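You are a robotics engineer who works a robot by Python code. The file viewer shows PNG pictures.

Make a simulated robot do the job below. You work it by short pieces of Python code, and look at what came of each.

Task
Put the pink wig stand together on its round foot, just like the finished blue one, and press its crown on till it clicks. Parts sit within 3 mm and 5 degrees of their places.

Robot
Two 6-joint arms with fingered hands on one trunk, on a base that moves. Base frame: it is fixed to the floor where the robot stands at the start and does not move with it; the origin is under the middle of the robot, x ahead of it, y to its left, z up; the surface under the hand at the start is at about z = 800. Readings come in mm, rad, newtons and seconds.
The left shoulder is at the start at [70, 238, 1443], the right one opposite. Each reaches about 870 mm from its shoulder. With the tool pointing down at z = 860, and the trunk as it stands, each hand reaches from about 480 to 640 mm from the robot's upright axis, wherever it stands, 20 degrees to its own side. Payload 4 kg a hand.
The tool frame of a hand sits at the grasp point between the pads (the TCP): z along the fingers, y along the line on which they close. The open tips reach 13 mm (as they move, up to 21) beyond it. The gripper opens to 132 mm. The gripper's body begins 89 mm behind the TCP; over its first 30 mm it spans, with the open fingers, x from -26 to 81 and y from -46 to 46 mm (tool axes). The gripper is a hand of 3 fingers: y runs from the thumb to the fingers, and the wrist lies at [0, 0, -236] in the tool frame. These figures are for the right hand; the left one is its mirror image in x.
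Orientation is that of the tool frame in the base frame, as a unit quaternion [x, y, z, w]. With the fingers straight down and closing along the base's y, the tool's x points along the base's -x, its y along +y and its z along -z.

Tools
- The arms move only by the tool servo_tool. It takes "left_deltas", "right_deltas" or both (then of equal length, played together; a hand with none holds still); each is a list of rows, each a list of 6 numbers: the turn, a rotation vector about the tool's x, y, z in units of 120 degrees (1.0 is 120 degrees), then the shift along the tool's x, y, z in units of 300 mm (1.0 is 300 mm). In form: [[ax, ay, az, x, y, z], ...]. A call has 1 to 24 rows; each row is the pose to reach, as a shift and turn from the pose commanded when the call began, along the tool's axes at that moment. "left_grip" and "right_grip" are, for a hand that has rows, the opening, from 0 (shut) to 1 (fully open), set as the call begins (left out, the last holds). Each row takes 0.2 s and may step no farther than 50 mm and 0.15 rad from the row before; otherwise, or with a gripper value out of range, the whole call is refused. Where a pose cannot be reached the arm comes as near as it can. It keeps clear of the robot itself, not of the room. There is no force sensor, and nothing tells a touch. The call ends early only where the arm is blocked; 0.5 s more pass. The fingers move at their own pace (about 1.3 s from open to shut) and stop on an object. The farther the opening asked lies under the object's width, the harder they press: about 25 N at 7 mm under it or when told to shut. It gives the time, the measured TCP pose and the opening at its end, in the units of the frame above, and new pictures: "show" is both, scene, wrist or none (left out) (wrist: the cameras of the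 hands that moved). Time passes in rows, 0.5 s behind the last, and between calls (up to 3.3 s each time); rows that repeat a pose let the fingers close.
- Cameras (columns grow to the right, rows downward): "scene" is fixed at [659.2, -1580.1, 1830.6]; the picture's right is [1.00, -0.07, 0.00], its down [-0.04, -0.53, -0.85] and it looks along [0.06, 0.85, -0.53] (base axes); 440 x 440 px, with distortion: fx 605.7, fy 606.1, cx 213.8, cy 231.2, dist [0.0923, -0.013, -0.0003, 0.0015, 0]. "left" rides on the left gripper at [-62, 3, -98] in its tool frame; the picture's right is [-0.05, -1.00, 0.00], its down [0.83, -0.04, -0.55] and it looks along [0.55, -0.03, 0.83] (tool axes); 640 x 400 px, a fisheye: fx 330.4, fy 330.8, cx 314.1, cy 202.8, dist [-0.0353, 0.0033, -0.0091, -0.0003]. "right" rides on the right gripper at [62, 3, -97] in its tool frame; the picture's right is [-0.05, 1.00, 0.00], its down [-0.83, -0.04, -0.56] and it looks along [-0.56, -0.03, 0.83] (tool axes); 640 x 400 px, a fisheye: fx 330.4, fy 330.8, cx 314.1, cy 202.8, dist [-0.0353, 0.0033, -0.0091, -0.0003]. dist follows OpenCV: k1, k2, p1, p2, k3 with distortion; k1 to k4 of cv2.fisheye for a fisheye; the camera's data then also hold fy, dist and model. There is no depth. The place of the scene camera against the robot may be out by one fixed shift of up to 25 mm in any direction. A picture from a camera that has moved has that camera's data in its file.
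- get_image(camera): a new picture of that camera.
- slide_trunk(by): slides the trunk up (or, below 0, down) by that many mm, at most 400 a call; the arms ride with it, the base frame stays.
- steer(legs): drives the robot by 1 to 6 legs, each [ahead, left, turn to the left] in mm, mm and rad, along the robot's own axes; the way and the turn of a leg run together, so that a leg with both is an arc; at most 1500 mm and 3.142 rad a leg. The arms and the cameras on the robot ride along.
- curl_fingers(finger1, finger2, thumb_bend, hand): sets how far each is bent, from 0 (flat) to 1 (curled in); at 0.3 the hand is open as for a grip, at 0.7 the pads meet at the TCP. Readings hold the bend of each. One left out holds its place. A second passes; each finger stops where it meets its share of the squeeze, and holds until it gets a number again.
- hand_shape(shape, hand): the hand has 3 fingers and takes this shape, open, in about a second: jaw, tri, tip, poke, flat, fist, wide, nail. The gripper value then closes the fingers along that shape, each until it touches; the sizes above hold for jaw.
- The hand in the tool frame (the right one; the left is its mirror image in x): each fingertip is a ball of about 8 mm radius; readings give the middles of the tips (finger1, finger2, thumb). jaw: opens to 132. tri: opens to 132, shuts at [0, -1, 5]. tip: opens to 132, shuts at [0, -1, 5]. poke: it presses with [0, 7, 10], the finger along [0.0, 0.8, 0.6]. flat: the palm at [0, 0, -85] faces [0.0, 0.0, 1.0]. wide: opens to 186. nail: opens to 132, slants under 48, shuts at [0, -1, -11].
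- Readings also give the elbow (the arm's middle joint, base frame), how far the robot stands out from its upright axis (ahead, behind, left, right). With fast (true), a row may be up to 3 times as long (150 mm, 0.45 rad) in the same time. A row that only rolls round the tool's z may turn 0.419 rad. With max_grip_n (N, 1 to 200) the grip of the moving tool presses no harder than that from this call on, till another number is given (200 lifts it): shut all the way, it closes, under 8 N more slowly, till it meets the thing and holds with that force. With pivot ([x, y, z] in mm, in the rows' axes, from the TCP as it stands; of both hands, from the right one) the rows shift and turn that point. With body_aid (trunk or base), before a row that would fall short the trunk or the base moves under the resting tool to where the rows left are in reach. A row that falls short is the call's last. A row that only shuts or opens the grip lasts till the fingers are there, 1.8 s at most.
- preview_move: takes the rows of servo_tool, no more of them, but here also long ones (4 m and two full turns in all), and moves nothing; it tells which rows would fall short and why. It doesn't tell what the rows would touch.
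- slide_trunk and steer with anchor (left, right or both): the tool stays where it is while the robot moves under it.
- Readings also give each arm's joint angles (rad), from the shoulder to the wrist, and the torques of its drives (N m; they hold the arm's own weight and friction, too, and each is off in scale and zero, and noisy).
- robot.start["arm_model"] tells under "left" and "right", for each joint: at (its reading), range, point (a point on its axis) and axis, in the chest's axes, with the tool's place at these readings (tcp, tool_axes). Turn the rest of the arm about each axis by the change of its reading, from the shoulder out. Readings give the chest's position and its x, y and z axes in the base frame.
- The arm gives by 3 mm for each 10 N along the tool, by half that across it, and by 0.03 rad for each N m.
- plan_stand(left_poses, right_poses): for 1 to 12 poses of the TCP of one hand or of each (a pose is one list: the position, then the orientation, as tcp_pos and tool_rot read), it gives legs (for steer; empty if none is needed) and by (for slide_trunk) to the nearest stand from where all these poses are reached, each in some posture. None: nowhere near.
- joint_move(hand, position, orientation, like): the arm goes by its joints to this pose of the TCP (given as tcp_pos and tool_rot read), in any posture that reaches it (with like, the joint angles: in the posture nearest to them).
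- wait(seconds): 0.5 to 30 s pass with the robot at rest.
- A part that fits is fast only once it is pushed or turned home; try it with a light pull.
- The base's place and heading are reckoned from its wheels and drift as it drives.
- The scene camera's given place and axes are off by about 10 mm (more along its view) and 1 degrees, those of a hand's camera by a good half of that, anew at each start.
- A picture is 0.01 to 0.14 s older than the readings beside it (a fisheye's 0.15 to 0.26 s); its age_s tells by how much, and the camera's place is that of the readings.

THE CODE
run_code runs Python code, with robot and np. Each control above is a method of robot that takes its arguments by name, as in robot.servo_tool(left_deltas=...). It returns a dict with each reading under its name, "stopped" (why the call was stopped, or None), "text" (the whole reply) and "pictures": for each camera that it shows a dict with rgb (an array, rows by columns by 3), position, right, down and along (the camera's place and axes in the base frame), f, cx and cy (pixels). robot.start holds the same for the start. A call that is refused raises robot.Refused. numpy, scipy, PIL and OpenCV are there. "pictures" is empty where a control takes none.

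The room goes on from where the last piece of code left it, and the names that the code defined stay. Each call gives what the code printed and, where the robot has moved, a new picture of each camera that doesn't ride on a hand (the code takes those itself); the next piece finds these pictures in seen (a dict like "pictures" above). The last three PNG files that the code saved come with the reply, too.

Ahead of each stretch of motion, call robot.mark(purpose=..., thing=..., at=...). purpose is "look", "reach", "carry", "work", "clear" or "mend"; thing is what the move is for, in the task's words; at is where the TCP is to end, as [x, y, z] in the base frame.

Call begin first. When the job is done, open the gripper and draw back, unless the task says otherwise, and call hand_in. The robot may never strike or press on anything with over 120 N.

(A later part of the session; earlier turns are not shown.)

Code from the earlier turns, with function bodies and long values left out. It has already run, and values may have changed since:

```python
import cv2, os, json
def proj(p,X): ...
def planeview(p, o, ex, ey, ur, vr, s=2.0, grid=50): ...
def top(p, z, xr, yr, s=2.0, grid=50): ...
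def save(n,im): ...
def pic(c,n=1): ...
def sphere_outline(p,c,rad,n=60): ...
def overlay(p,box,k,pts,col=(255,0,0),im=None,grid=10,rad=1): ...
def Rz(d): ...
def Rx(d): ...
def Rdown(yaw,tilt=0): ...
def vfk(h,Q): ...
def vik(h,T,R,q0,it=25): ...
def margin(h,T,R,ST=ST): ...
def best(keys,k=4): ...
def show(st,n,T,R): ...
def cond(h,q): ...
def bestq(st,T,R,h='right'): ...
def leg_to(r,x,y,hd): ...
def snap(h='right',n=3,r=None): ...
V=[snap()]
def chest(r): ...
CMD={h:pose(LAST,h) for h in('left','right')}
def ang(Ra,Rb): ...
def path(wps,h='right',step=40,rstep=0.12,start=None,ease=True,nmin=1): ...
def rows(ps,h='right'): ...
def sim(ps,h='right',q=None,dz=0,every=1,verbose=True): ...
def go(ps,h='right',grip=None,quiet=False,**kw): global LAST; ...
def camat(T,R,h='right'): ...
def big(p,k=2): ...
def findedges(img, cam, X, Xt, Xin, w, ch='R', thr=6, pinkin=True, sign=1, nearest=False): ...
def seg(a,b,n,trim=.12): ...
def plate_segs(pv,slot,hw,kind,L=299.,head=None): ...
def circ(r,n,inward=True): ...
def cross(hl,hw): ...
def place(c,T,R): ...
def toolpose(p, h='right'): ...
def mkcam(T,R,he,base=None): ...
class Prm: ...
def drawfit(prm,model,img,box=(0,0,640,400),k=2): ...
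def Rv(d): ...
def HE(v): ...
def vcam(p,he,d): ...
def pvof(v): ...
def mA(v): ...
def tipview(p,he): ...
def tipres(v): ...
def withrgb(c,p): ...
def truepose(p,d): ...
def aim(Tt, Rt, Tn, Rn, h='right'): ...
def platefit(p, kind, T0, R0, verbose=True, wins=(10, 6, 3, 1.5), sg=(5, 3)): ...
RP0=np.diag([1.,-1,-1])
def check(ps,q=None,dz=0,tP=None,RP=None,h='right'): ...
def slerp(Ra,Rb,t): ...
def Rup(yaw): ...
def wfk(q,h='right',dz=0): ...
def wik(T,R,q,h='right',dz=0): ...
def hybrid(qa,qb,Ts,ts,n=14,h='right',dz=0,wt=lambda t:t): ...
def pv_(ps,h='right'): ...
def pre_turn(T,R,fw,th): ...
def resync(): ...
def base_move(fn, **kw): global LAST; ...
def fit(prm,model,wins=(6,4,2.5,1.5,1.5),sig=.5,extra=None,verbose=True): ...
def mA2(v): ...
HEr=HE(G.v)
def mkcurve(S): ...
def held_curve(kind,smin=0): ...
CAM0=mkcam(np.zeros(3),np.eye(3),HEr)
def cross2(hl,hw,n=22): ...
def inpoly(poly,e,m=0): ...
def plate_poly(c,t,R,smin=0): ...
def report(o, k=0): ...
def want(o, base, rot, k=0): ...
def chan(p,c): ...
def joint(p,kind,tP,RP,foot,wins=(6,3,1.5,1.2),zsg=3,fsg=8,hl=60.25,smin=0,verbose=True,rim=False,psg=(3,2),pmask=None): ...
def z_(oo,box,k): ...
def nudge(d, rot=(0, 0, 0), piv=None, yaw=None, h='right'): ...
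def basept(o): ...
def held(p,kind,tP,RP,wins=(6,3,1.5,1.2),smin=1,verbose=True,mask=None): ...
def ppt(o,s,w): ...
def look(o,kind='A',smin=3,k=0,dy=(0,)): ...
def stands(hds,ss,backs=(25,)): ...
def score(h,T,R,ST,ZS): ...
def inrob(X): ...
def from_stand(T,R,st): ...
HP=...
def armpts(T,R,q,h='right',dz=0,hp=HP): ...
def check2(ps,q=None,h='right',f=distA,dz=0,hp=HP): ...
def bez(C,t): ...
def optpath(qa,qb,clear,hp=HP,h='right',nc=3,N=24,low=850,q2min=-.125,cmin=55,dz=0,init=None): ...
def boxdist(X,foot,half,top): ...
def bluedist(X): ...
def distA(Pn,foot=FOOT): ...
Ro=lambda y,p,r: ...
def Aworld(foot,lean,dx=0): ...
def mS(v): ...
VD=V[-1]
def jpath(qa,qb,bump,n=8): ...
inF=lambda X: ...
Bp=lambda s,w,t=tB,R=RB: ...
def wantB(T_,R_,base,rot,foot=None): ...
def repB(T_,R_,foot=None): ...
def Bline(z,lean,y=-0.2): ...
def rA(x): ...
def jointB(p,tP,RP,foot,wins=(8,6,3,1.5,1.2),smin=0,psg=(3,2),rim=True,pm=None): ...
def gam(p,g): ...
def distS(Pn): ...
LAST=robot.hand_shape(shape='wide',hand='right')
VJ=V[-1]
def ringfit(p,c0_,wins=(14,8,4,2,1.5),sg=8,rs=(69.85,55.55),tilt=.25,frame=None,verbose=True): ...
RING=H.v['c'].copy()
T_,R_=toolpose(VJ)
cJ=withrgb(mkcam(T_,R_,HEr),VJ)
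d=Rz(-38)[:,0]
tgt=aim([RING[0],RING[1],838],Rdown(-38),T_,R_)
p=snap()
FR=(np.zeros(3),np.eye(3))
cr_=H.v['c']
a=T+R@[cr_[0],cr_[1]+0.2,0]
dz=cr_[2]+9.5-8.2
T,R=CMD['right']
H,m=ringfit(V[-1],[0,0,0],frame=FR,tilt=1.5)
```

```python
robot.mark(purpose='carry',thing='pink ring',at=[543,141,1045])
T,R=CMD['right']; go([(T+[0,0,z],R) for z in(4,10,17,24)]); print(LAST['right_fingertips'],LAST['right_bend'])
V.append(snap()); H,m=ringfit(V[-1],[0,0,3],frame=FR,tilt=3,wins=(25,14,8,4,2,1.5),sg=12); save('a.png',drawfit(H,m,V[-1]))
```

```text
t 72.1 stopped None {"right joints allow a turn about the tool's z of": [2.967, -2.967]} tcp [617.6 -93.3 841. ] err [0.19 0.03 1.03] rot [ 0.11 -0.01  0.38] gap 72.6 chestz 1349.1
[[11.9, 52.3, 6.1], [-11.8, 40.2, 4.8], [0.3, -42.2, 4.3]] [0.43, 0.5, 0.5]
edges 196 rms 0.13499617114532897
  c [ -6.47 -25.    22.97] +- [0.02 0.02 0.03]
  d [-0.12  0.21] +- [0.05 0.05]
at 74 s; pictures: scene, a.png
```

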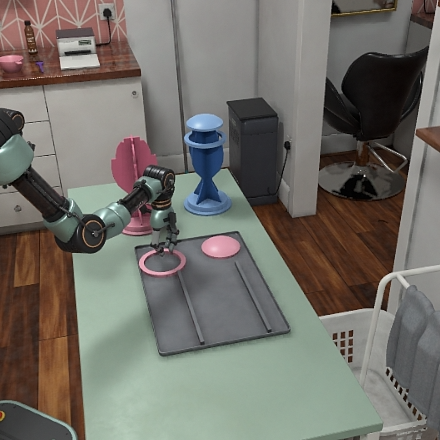

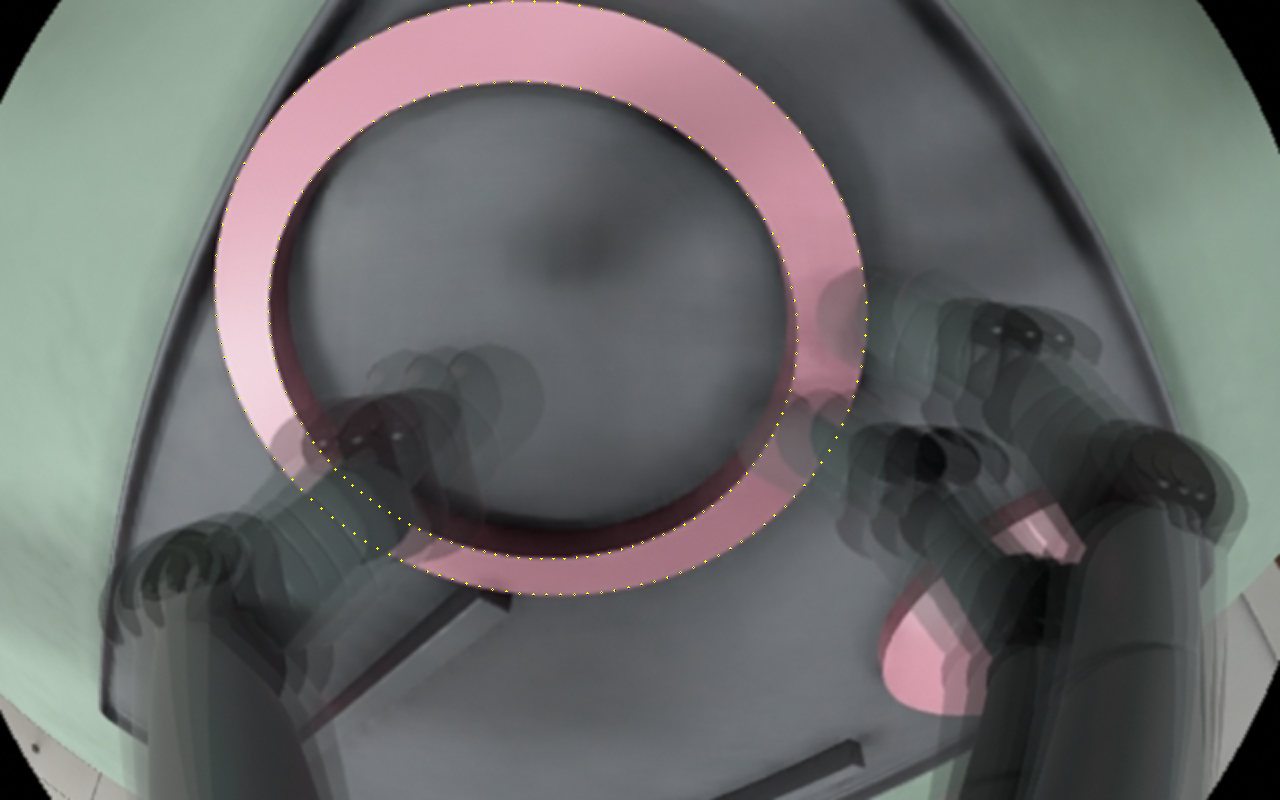

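```python
pn=snap(); save('a.png',big(pn))
def tipview2(p,he,fs=None):
    c=mkcam(np.zeros(3),np.eye(3),he); fs=fs or p['read']['right_fingertips']
    pts=np.vstack([sphere_outline(c,np.array(f),8) for f in fs]); q=gam(p,.6); q['rgb']=np.pad(q['rgb'],((0,0),(0,30),(0,0))); out=[]
    for f in (fs[2],(np.array(fs[0])+fs[1])/2):
        u,v=proj(c,f)[0].astype(int); out.append(overlay(q,(u-45,v-55,u+45,v+55),4,pts,grid=0))
    return np.hstack(out)
save('b.png',np.vstack([np.hstack([tipview2(VJ,HEr),tipview2(V[-3],HEr)]),np.hstack([tipview2(V[0],HEr),tipview2(VD,HEr)])]))
```

```text
at 74 s; pictures: a.png, b.png
```

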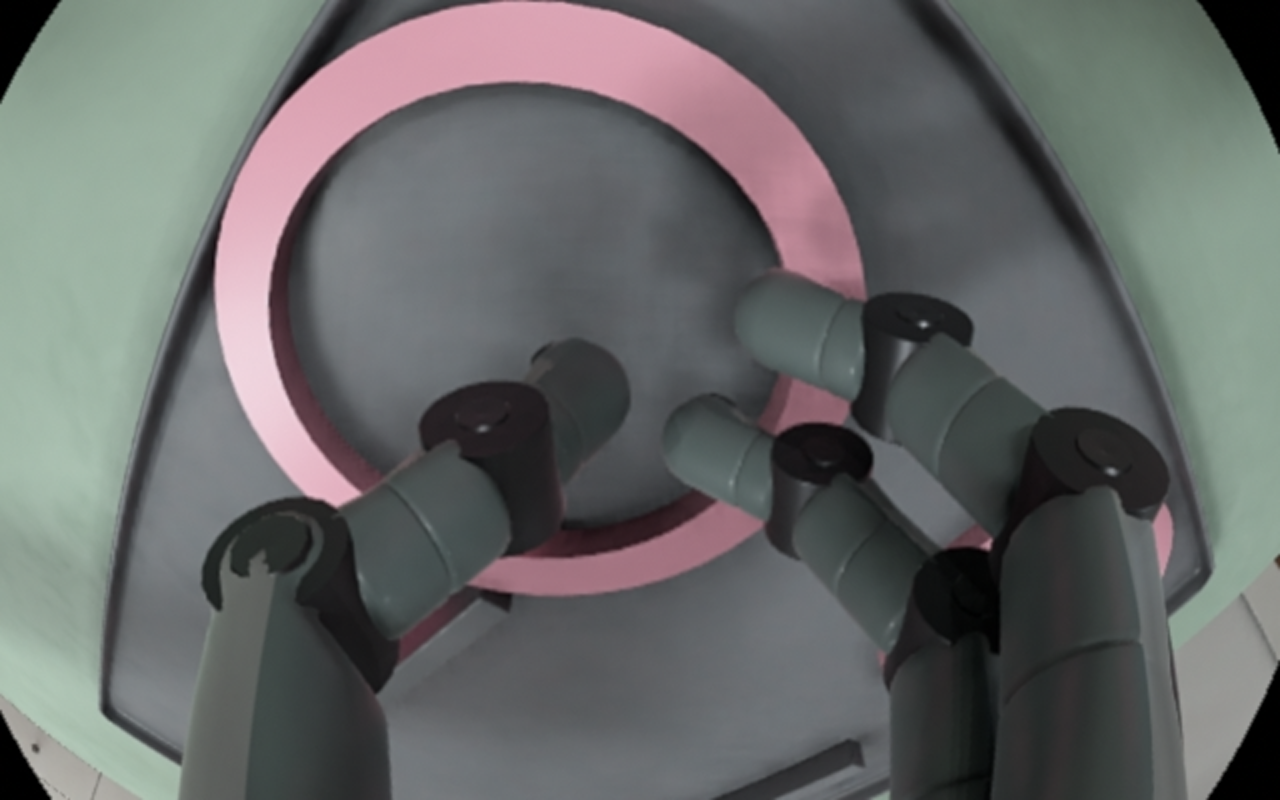

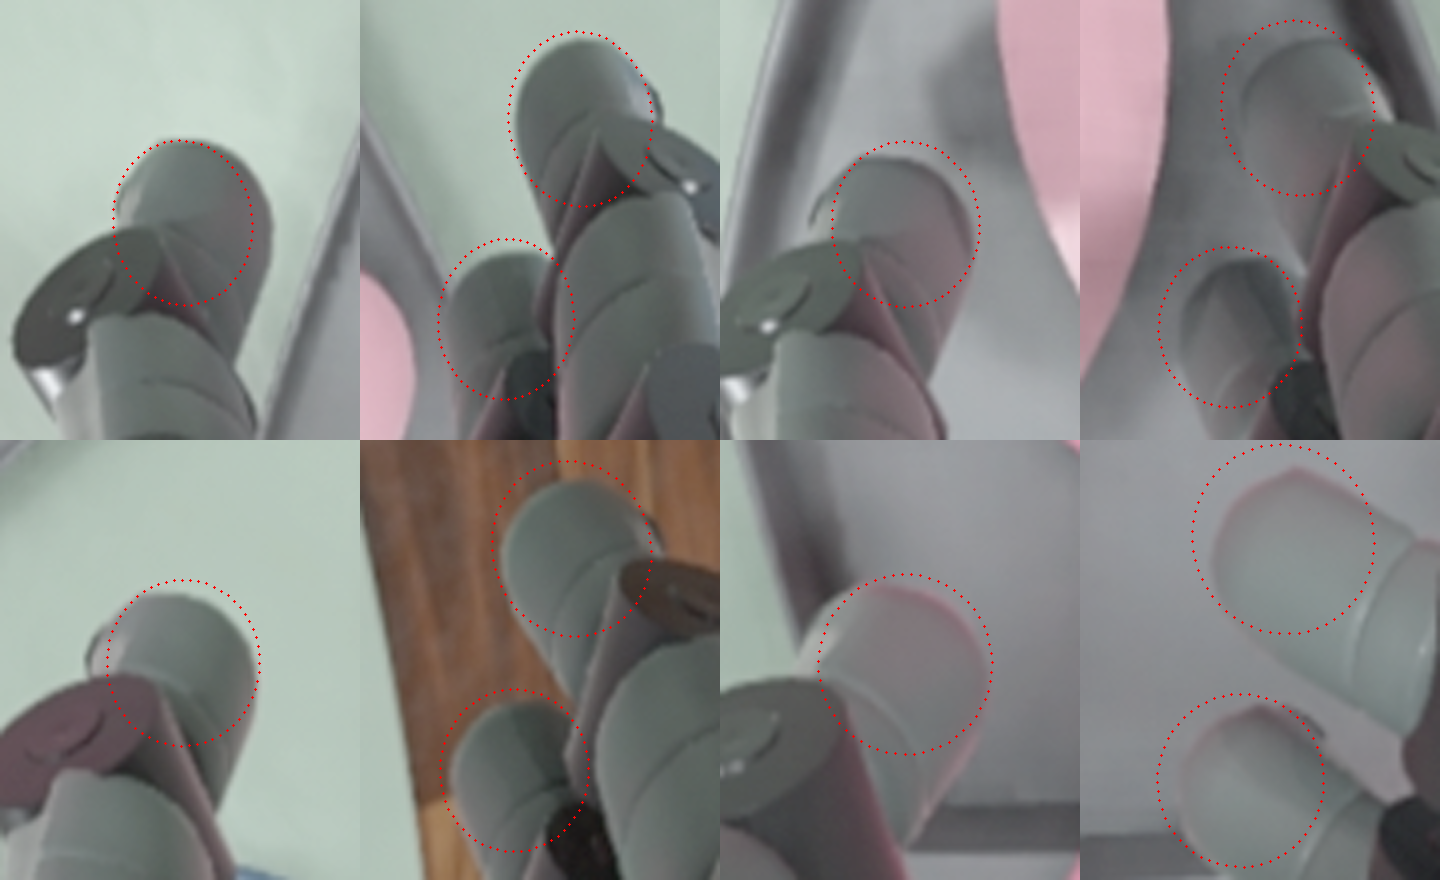

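```python
H,m=ringfit(pn,[-6.5,-25,23],frame=FR,tilt=.5,wins=(4,2,1.5)); T_,R_=toolpose(V[-1]); RING=T_+R_@H.v['c']; print(RING)
cJ=withrgb(mkcam(T_,R_,HEr),pn); save('b.png',top(cJ,818,(490,730),(-230,20),4,25))
robot.mark(purpose='mend',thing='pink ring',at=[float(RING[0]),float(RING[1]),818])
Rg=Rdown(-22)@Rx(-0.6)
print('thumb lower by',(Rg@[0,-75,0])[2]-(Rg@[0,75,0])[2])
```

```text
edges 177 rms 0.1709650740448312
  c [ -6.48 -25.03  22.98] +- [0.02 0.03 0.04]
  d [-0.12  0.19] +- [0.05 0.05]
[ 606.81 -116.35  818.19]
thumb lower by -1.5707676174368688
at 74 s; pictures: b.png
```

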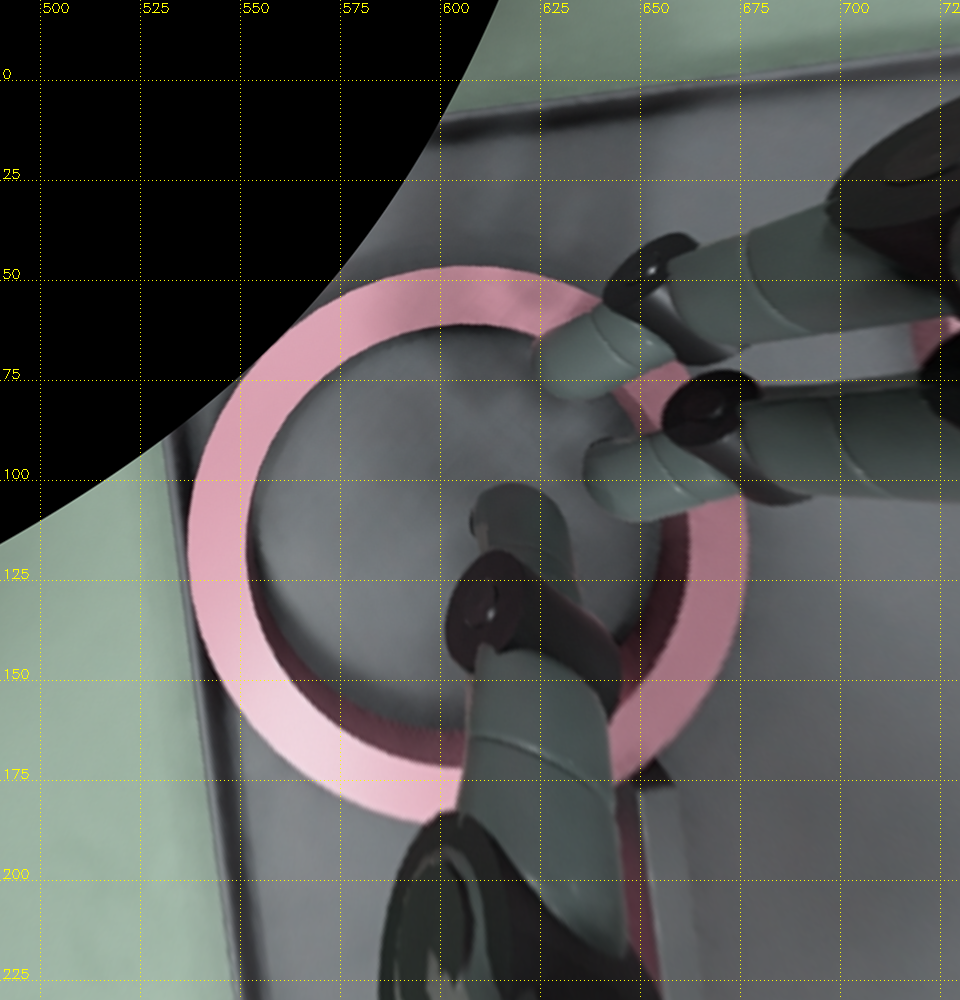

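```python
tgt=aim([RING[0],RING[1],838],Rg,T_,R_)
ps_=path([tgt],step=8,rstep=.06,nmin=7)
go(ps_,grip=0.82); print(LAST['right_fingertips'],LAST['right_bend'])
```

```text
t 76.4 stopped None {"right joints allow a turn about the tool's z of": [3.142, -2.618]} tcp [ 605.3 -116.6  838. ] err [-1.88  0.55  1.12] rot [ 0.02 -0.14 -0.01] gap 151.4 chestz 1349.1
[[11.7, 84.0, -0.9], [-11.7, 84.1, -0.4], [-0.3, -84.6, -2.0]] [0.21, 0.21, 0.15]
at 76 s; pictures: scene
```

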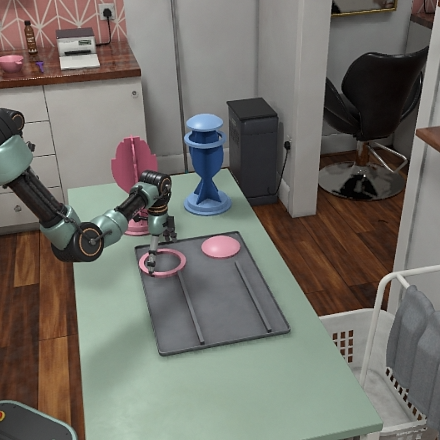

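```python
p=snap(); H,m=ringfit(p,[0,0,20],frame=FR,tilt=1); cr_=H.v['c']; print(LAST['right_joint torques'])
T,R=CMD['right']; a=T+R@[cr_[0],cr_[1]+1.0,0]; dz=cr_[2]+9.5-6.5
go([(a+[0,0,-dz*.45],R),(a+[0,0,-dz*.8],R),(a+[0,0,-dz+1],R),(a+[0,0,-dz-.5],R)]); print(LAST['right_joint torques'],LAST['right_fingertips'],LAST['right_bend'])
V.append(snap()); H,m=ringfit(V[-1],[0,0,-3],frame=FR,tilt=1); save('a.png',drawfit(H,m,V[-1]))
```

```text
edges 221 rms 0.12665165120754318
  c [ 0.26  0.25 20.46] +- [0.02 0.03 0.03]
  d [0.57 0.31] +- [0.05 0.05]
[11.95, 3.67, -0.42, 4.68, -0.16, 0.01, 0.03]
t 77.8 stopped None {"right joints allow a turn about the tool's z of": [3.142, -2.618]} tcp [ 604.7 -116.1  815.3] err [-2.72 -0.2   2.37] rot [ 0.02 -0.14 -0.01] gap 151.4 chestz 1349.0
[12.02, 3.93, -0.49, 4.64, -0.12, 0.1, -0.03] [[11.7, 84.0, -0.9], [-11.7, 84.1, -0.4], [-0.3, -84.6, -2.0]] [0.21, 0.21, 0.15]
edges 221 rms 0.13570931625088228
  c [-0.99 -0.94 -3.31] +- [0.02 0.02 0.02]
  d [0.48 0.24] +- [0.03 0.03]
at 78 s; pictures: scene, a.png
```

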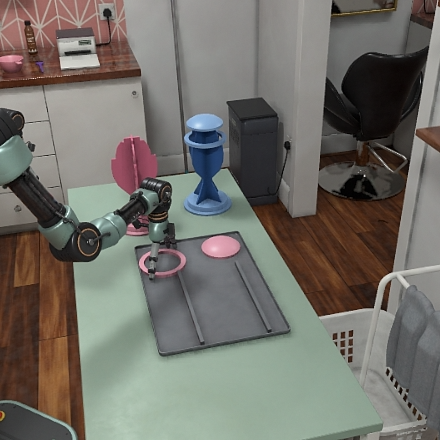

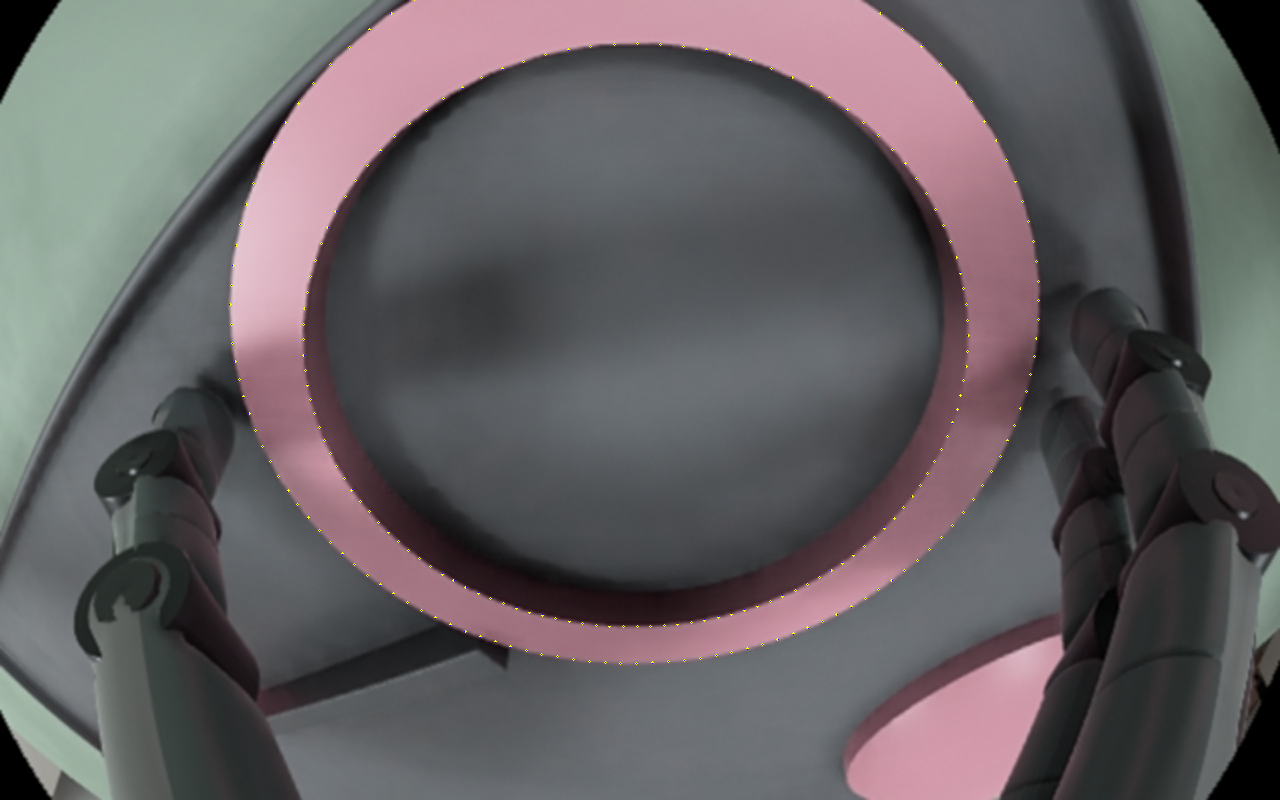

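```python
import inspect
p=snap(); V.append(p)
from PIL import Image
Image.fromarray(p['rgb']).resize((1280,800),Image.LANCZOS).save('a.png')
s=pic('scene',3); Image.fromarray(s['rgb']).resize((1100,1100),Image.LANCZOS).save('b.png')
print(FR, RP0)
```

```text
(array([0., 0., 0.]), array([[1., 0., 0.],
       [0., 1., 0.],
       [0., 0., 1.]])) [[ 1.  0.  0.]
 [ 0. -1.  0.]
 [ 0.  0. -1.]]
at 78 s; pictures: a.png, b.png
```

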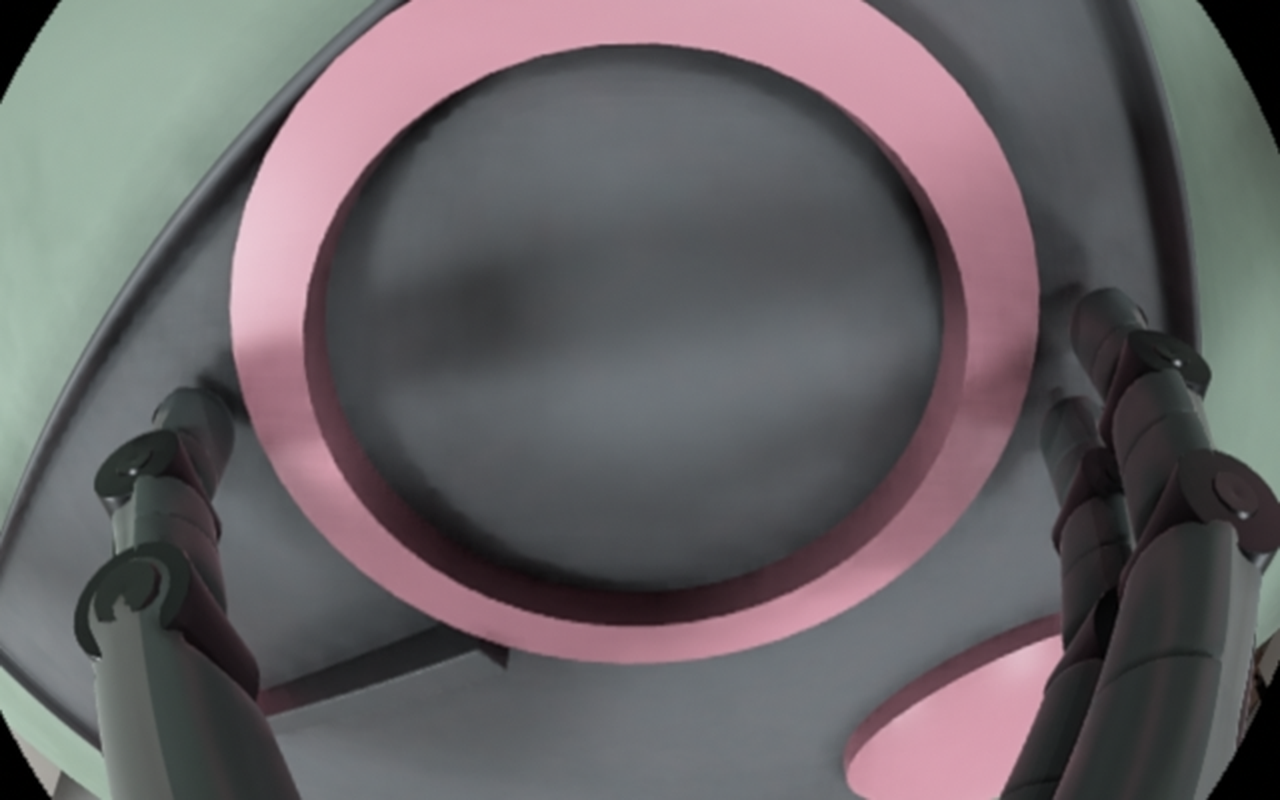

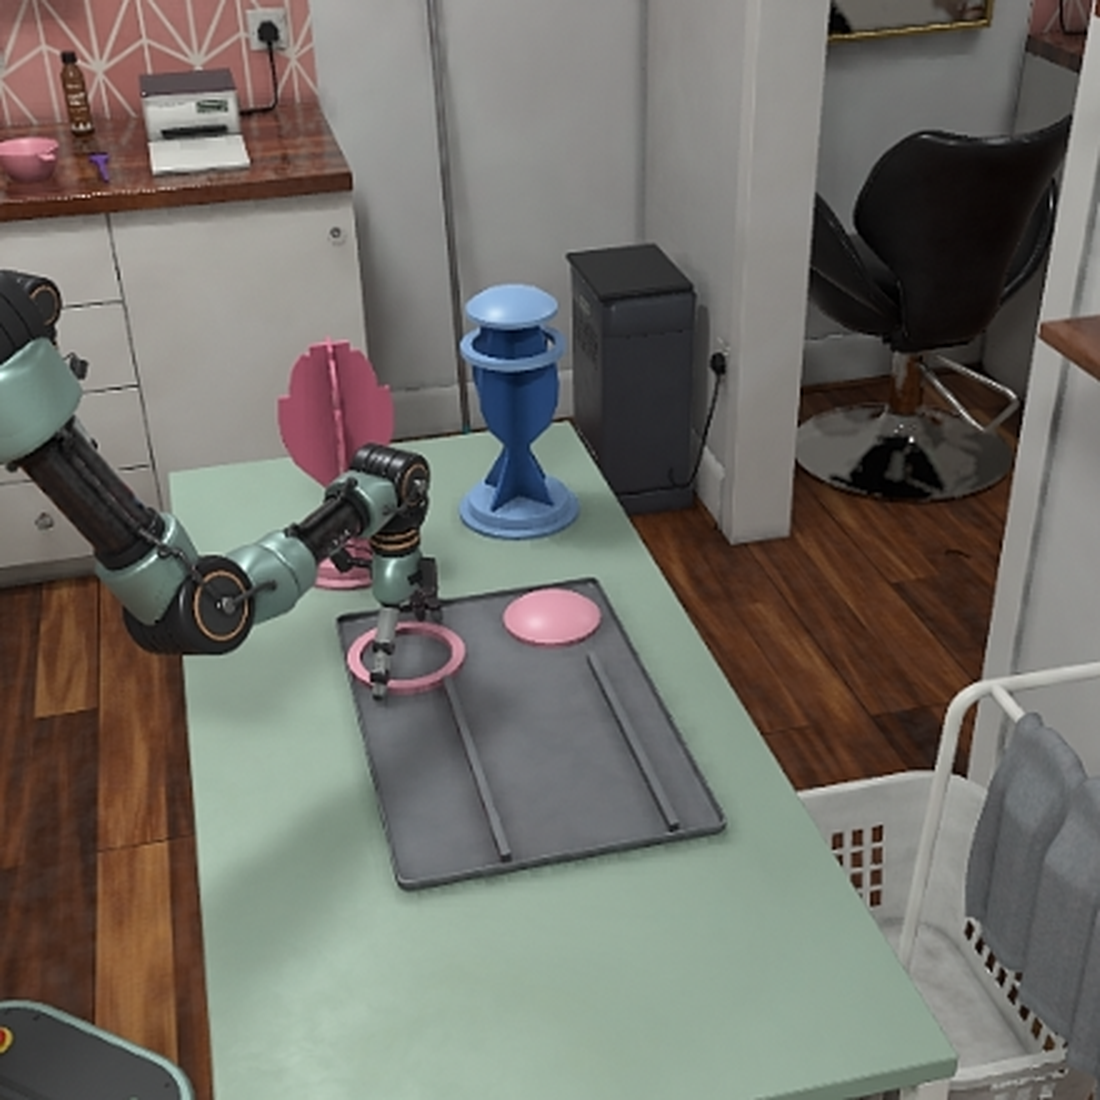

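```python
robot.mark(purpose='mend',thing='pink ring',at=[606,-116,814])
T0,R0=CMD['right']
r=go([(T0,R0)]*3,grip=0.62,max_grip_n=8)
print(r['right_fingertips'],r['right_bend'],r['right_joint torques'])
p=snap(); V.append(p)
H,m=ringfit(p,[-1,-1,-3.3],frame=FR,tilt=2); print(H.v)
print(p['read']['right_finger_gap'],p['read']['right_fingertips'],p['read']['right_joint torques'],p['read']['right_tcp_pos'])
save('a.png',drawfit(H,m,p))
```

```text
t 79.3 stopped None {"right joints allow a turn about the tool's z of": [3.142, -2.618]} tcp [ 605.4 -114.4  816.1] err [-2.02  1.5   3.17] rot [-0.12 -0.24  0.22] gap 125.8 chestz 1349.2
[[11.9, 72.4, 3.6], [-11.6, 72.3, 3.5], [0.3, -78.2, 1.8]] [0.31, 0.32, 0.31] [8.63, 4.41, -0.44, 3.61, -0.39, -0.6, 0.0]
edges 211 rms 0.15912616371962438
  c [-1.29 -2.47 -2.81] +- [0.02 0.02 0.02]
  d [0.06 0.19] +- [0.03 0.03]
{'c': array([-1.29, -2.47, -2.81]), 'd': array([0.06, 0.19])}
125.8 [[11.9, 72.4, 3.6], [-11.6, 72.3, 3.5], [0.3, -78.2, 1.8]] [8.63, 4.41, -0.44, 3.61, -0.39, -0.6, 0.0] [605.4, -114.4, 816.1]
at 79 s; pictures: scene, a.png
```

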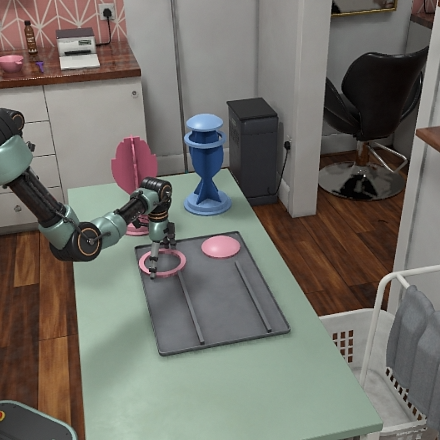

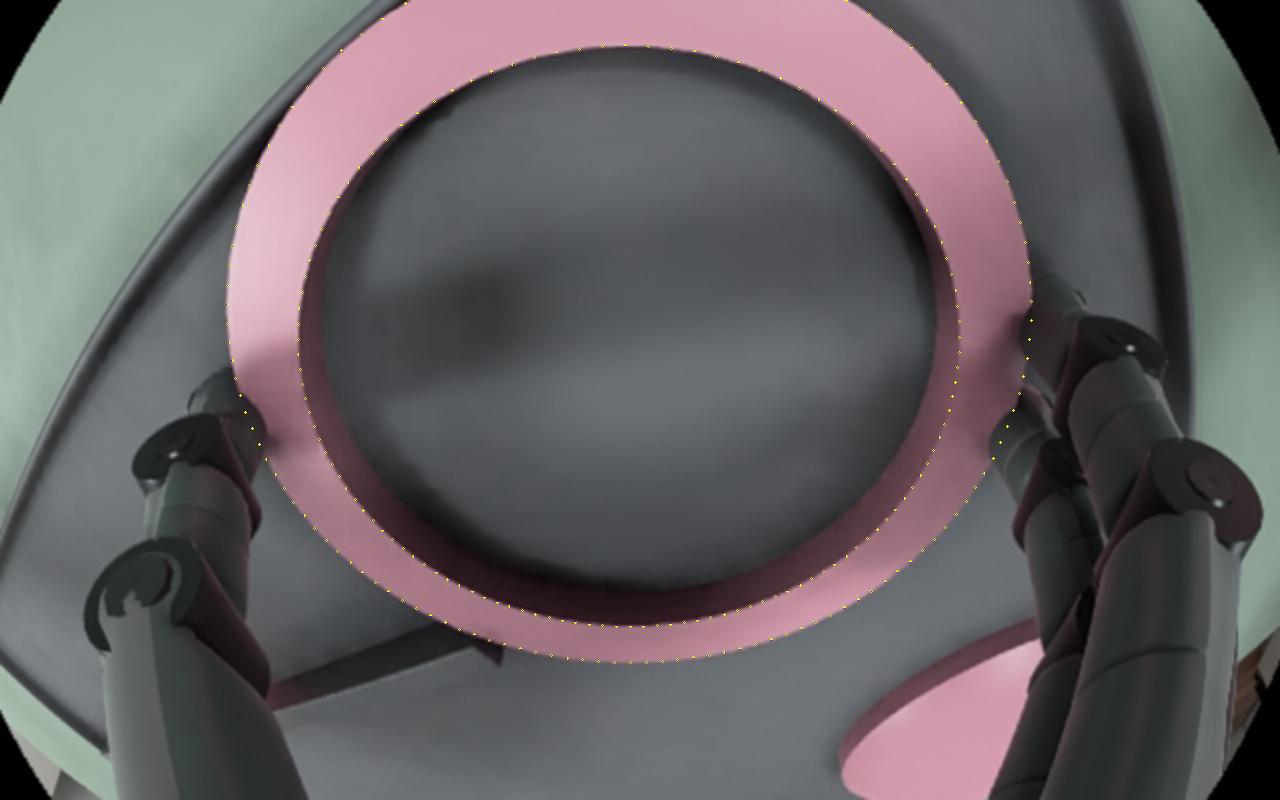

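```python
def sideview(p,x,y0=-120,y1=120,z0=-70,z1=25,k=6):
    ys=np.arange(y0,y1,1/k); zs=np.arange(z0,z1,1/k); Y,Z=np.meshgrid(ys,zs)
    P=np.c_[np.full(Y.size,x),Y.ravel(),Z.ravel()]
    uv=proj(CAM0,P).reshape(*Y.shape,2).astype(np.float32)
    im=cv2.remap(gam(p,.55)['rgb'],uv[...,0],uv[...,1],cv2.INTER_CUBIC)
    for y in range(y0,y1,10): im[::6,int((y-y0)*k)]=(255,255,0); cv2.putText(im,str(y),(int((y-y0)*k)+2,12),0,.35,(255,255,0),1)
    for z in range(z0,z1,10): im[int((z-z0)*k),::6]=(255,255,0); cv2.putText(im,str(z),(2,int((z-z0)*k)-2),0,.35,(255,255,0),1)
    for t in p['read']['right_fingertips']:
        if abs(t[0]-x)<5: cv2.circle(im,(int((t[1]-y0)*k),int((t[2]-z0)*k)),8*k,(0,255,0),1)
    return im
a=np.hstack([sideview(V[-2],0,-120,-40,k=8),sideview(V[-2],12,40,120,k=8)])
b=np.hstack([sideview(V[-1],0,-120,-40,k=8),sideview(V[-1],12,40,120,k=8)])
save('a.png',a); save('b.png',b)
```

```text
at 79 s; pictures: a.png, b.png
```

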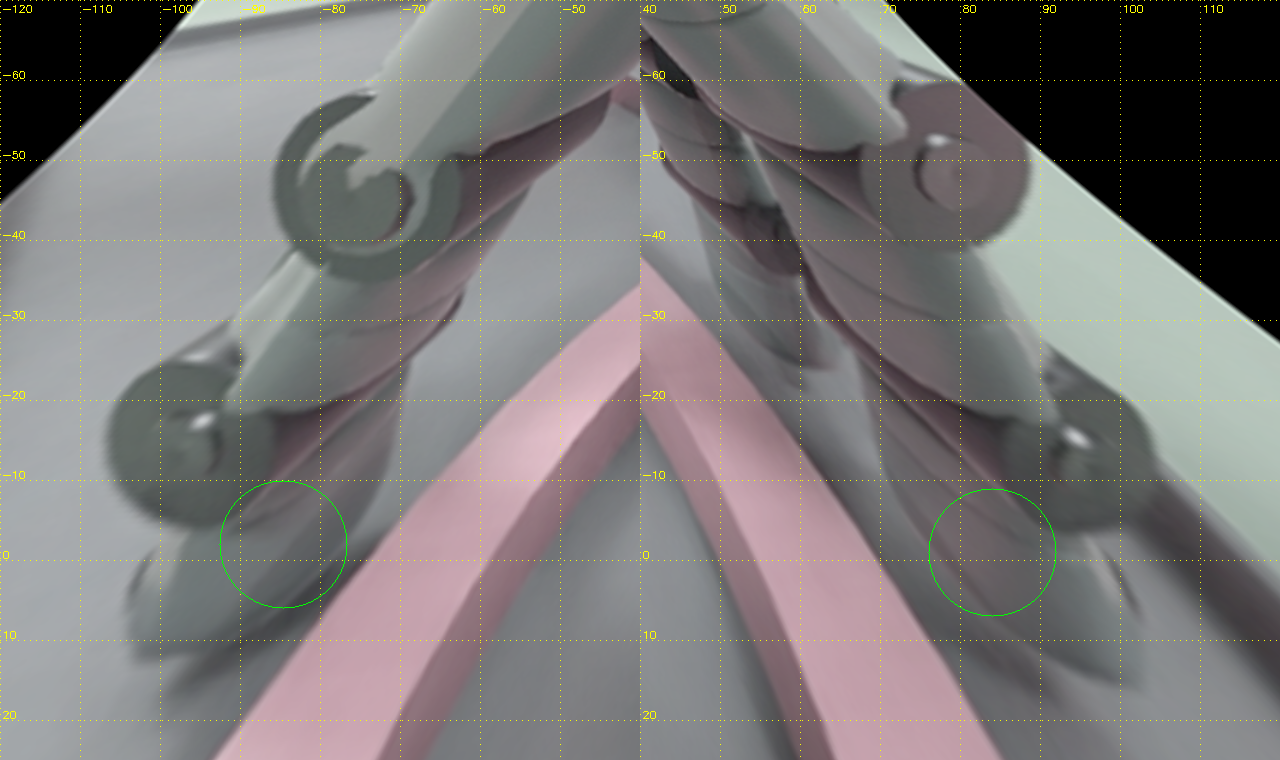

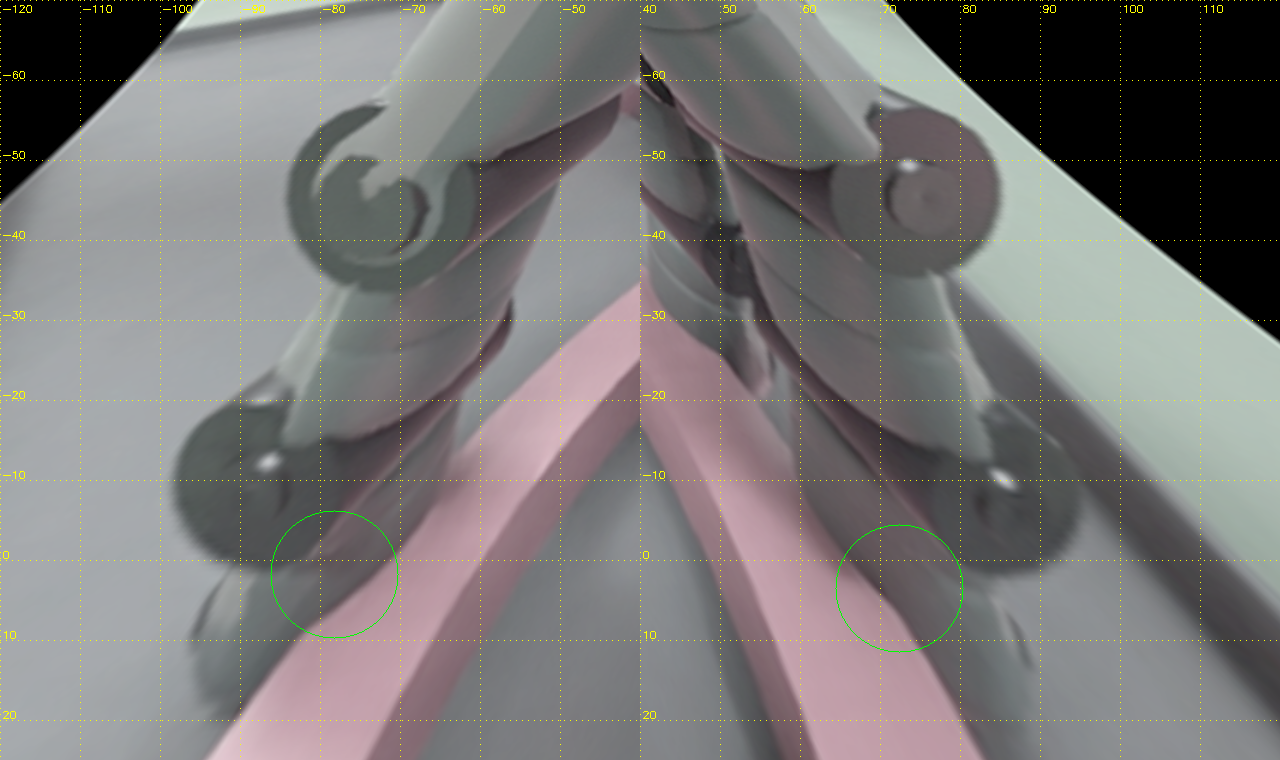

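```python
robot.mark(purpose='carry',thing='pink ring',at=[606,-116,826])
T0,R0=CMD['right']
r=go([(T0+[0,0,z],R0) for z in (1.5,3.5,6,9,12)])
print(r['right_fingertips'],r['right_bend'],r['right_joint torques'])
p=snap(); V.append(p)
H,m=ringfit(p,[-1.3,-2.5,-2.8],frame=FR,tilt=3); print(H.v)
print(p['read']['right_finger_gap'],p['read']['right_fingertips'],p['read']['right_joint torques'],p['read']['right_tcp_pos'])
save('a.png',drawfit(H,m,p))
```

```text
t 80.6 stopped None {"right joints allow a turn about the tool's z of": [3.142, -2.618]} tcp [ 605.7 -114.3  825. ] err [-1.72  1.6   0.07] rot [ 0.13 -0.17 -0.01] gap 125.5 chestz 1349.1
[[11.9, 72.4, 3.6], [-11.6, 72.3, 3.5], [0.3, -78.2, 1.8]] [0.31, 0.32, 0.31] [12.31, 6.17, -0.44, 4.71, -0.66, -0.14, -0.05]
edges 209 rms 0.16986470310466897
  c [-1.16 -2.71 -2.49] +- [0.02 0.02 0.02]
  d [-0.43  3.29] +- [0.03 0.03]
{'c': array([-1.16, -2.71, -2.49]), 'd': array([-0.43,  3.29])}
125.5 [[11.9, 72.4, 3.6], [-11.6, 72.3, 3.5], [0.3, -78.2, 1.8]] [12.31, 6.17, -0.44, 4.71, -0.66, -0.14, -0.05] [605.7, -114.3, 825.0]
at 81 s; pictures: scene, a.png
```

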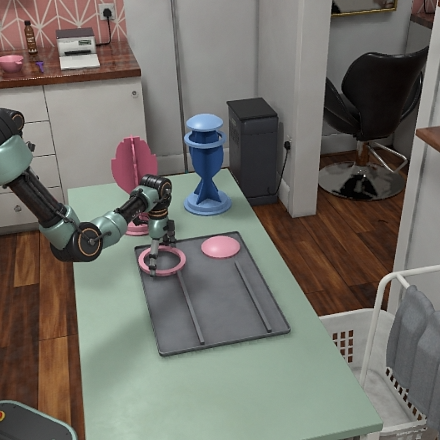

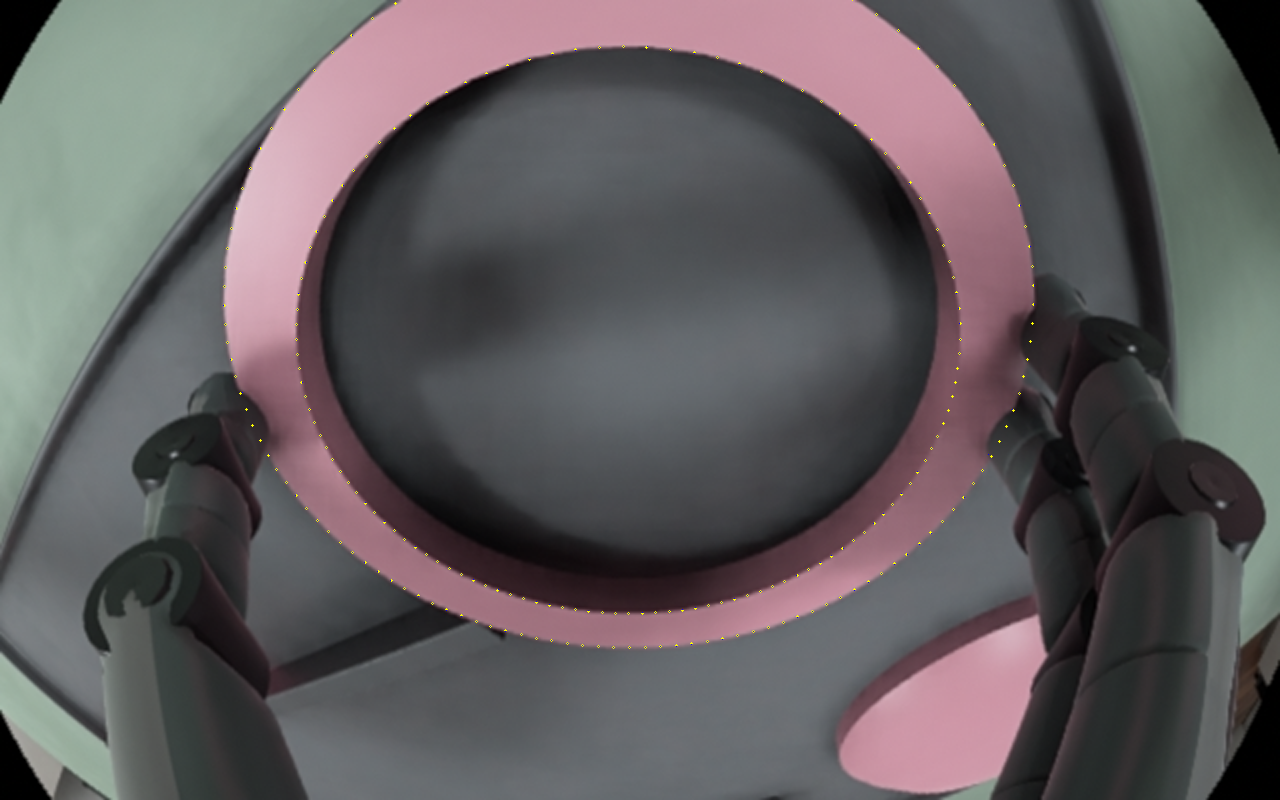

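```python
p=snap(); V.append(p)
H,m=ringfit(p,[-1.3,-2.5,-2.8],frame=FR,tilt=3,verbose=False); print(H.v, p['read']['t'],p['read']['right_finger_gap'],p['read']['right_fingertips'])
print(HP)
q=np.array(LAST['right_joint angles'])
for dz in (60,91,120,145):
  for yaw in (-40,):
    print('dz',dz)
    for z in (1160,1130,1090,1055):
        qq,e=wik([543,140,z],Rdown(yaw),[0.9,-0.05,0,0.9,0,-1.7,0.2],dz=dz); print('  ',z,qq,round(e,1),round(cond('right',qq)))
```

```text
{'c': array([-1.16, -2.71, -2.5 ]), 'd': array([-0.43,  3.29])} 80.6 125.5 [[11.9, 72.4, 3.6], [-11.6, 72.3, 3.5], [0.3, -78.2, 1.8]]
[[ -20  -50    5    8]
 [ -20  -50  -40    8]
 [ -20   50    5    8]
 [ -20   50  -40    8]
 [  20  -50    5    8]
 [  20  -50  -40    8]
 [  20   50    5    8]
 [  20   50  -40    8]
 [ -15  -35 -104   15]
 [ -15   35 -104   15]
 [  70  -35 -104   15]
 [  70   35 -104   15]
 [   0    0 -140   48]
 [   0    0 -190   48]
 [   0    0 -236   48]]
dz 60
   1160 [ 1.07 -0.13  0.    0.95 -0.07 -2.01  0.18] 6.4 106
   1130 [ 1.03 -0.13  0.    0.94 -0.07 -1.97  0.18] 0.0 105
   1090 [ 0.98 -0.13  0.    0.9  -0.07 -1.89  0.18] 0.0 100
   1055 [ 0.95 -0.12  0.    0.85 -0.07 -1.8   0.18] 0.0 93
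dz 91
   1160 [ 1.03 -0.13  0.    0.94 -0.07 -1.97  0.18] 0.0 105
   1130 [ 0.99 -0.13  0.    0.91 -0.07 -1.91  0.18] 0.0 101
   1090 [ 0.95 -0.12  0.    0.86 -0.07 -1.81  0.18] 0.0 94
   1055 [ 0.93 -0.12  0.    0.78 -0.07 -1.72  0.19] 0.0 83
dz 120
   1160 [ 0.99 -0.13  0.    0.92 -0.07 -1.91  0.18] 0.0 101
   1130 [ 0.96 -0.12  0.    0.88 -0.07 -1.84  0.18] 0.0 96
   1090 [ 0.94 -0.12  0.    0.8  -0.07 -1.73  0.18] 0.0 85
   1055 [ 0.93 -0.12  0.    0.69 -0.07 -1.63  0.19] 0.0 71
dz 145
   1160 [ 0.96 -0.12  0.    0.88 -0.07 -1.85  0.18] 0.0 97
   1130 [ 0.94 -0.12  0.    0.83 -0.07 -1.77  0.18] 0.0 90
   1090 [ 0.93 -0.12  0.    0.72 -0.07 -1.66  0.19] 0.0 76
   1055 [ 0.95 -0.11  0.    0.58 -0.07 -1.53  0.19] 0.0 56
at 81 s; pictures: none, as the robot has not moved
```

```python
robot.mark(purpose='carry',thing='pink ring',at=[543,140,1142])
base_move(robot.slide_trunk,by=91)
p=snap(); V.append(p)
H,m=ringfit(p,[-1.16,-2.7,-2.5],frame=FR,tilt=4,verbose=False); print(H.v,p['read']['right_finger_gap'],p['read']['right_fingertips'])
save('a.png',drawfit(H,m,p))
Rt=Rdown(-40)@Rv([0.4,-3.0,0])
ps=path([([598,-85,1040],Rdown(-27)),([573,10,1135],Rdown(-33)@Rv([0.2,-2,0])),([545,141,1142],Rt)],step=36)
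RH=np.vstack([HP[8:],[[70*np.cos(a),70*np.sin(a),3,8] for a in np.linspace(0,2*np.pi,24,endpoint=False)],[[0,-80,3,10],[12,76,4,10],[-12,76,4,10]]])
check2(ps,f=distS,hp=RH); print(pv_(ps))
```

```text
t 82.3 None {} [30.0, -305.2, 0.97] [33.8, -305.9, 1437.4] tcp [605.4, -115.7, 915.8] cmd [ 607.72 -116.3   913.23]
{'c': array([-1.33, -3.17, -2.69]), 'd': array([-0.38,  0.09])} 125.1 [[11.9, 72.4, 3.6], [-11.8, 70.5, 4.6], [0.3, -78.2, 1.8]]
0 [ 607. -115.  930.] [ 0.23  0.35  1.48  0.34 -1.7  -0.23] e0.0 c165 dq0.03 clear 111 low 917
1 [ 606. -110.  964.] [ 0.25  0.36  1.55  0.36 -1.8  -0.18] e0.0 c172 dq0.10 clear 110 low 950
2 [ 603. -102.  996.] [ 0.29  0.36  1.61  0.37 -1.89 -0.14] e0.0 c176 dq0.09 clear 100 low 983
3 [ 600.  -90. 1028.] [ 0.34  0.34  1.64  0.35 -1.98 -0.11] e0.0 c180 dq0.09 clear 88 low 1014
4 [ 595.  -76. 1058.] [ 0.41  0.3   1.66  0.31 -2.01 -0.08] e19.6 c183 dq0.07 clear 76 low 1044
5 [ 590.  -57. 1086.] [ 0.49  0.25  1.66  0.25 -2.01 -0.07] e43.3 c185 dq0.08 clear 68 low 1072
6 [ 584.  -34. 1111.] [ 0.57  0.18  1.63  0.16 -2.01 -0.07] e61.1 c184 dq0.09 clear 65 low 1096
7 [ 577.   -7. 1130.] [ 0.65  0.1   1.57  0.07 -2.01 -0.06] e68.2 c179 dq0.10 clear 46 low 1115
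8 [ 569.   25. 1137.] [ 0.73  0.03  1.47 -0.02 -2.01 -0.04] e57.9 c169 dq0.11 clear 25 low 1122
9 [ 562.   58. 1139.] [ 0.8  -0.04  1.33 -0.08 -2.01  0.01] e40.1 c154 dq0.13 clear 18 low 1124
10 [ 555.   91. 1141.] [ 0.88 -0.09  1.18 -0.12 -2.01  0.07] e18.3 c135 dq0.16 clear 20 low 1126
11 [ 548.  124. 1142.] [ 0.98 -0.13  0.99 -0.13 -1.98  0.14] e0.0 c111 dq0.19 clear 31 low 1127
12 [ 545.  141. 1142.] [ 1.03 -0.14  0.87 -0.13 -1.93  0.18] e0.0 c95 dq0.12 clear 43 low 1127
right hand would fall short: row 5, 6, 7, 8, 9, 10, 11, 12, 13 (row 5: joint 5 at its end (1 is at the shoulder); short by 24.0 mm and 0.017 rad; another posture of the arm reaches the last pose; with body_aid the robot looks for a place from which the rows are in reach)
at 82 s; pictures: scene, a.png
```

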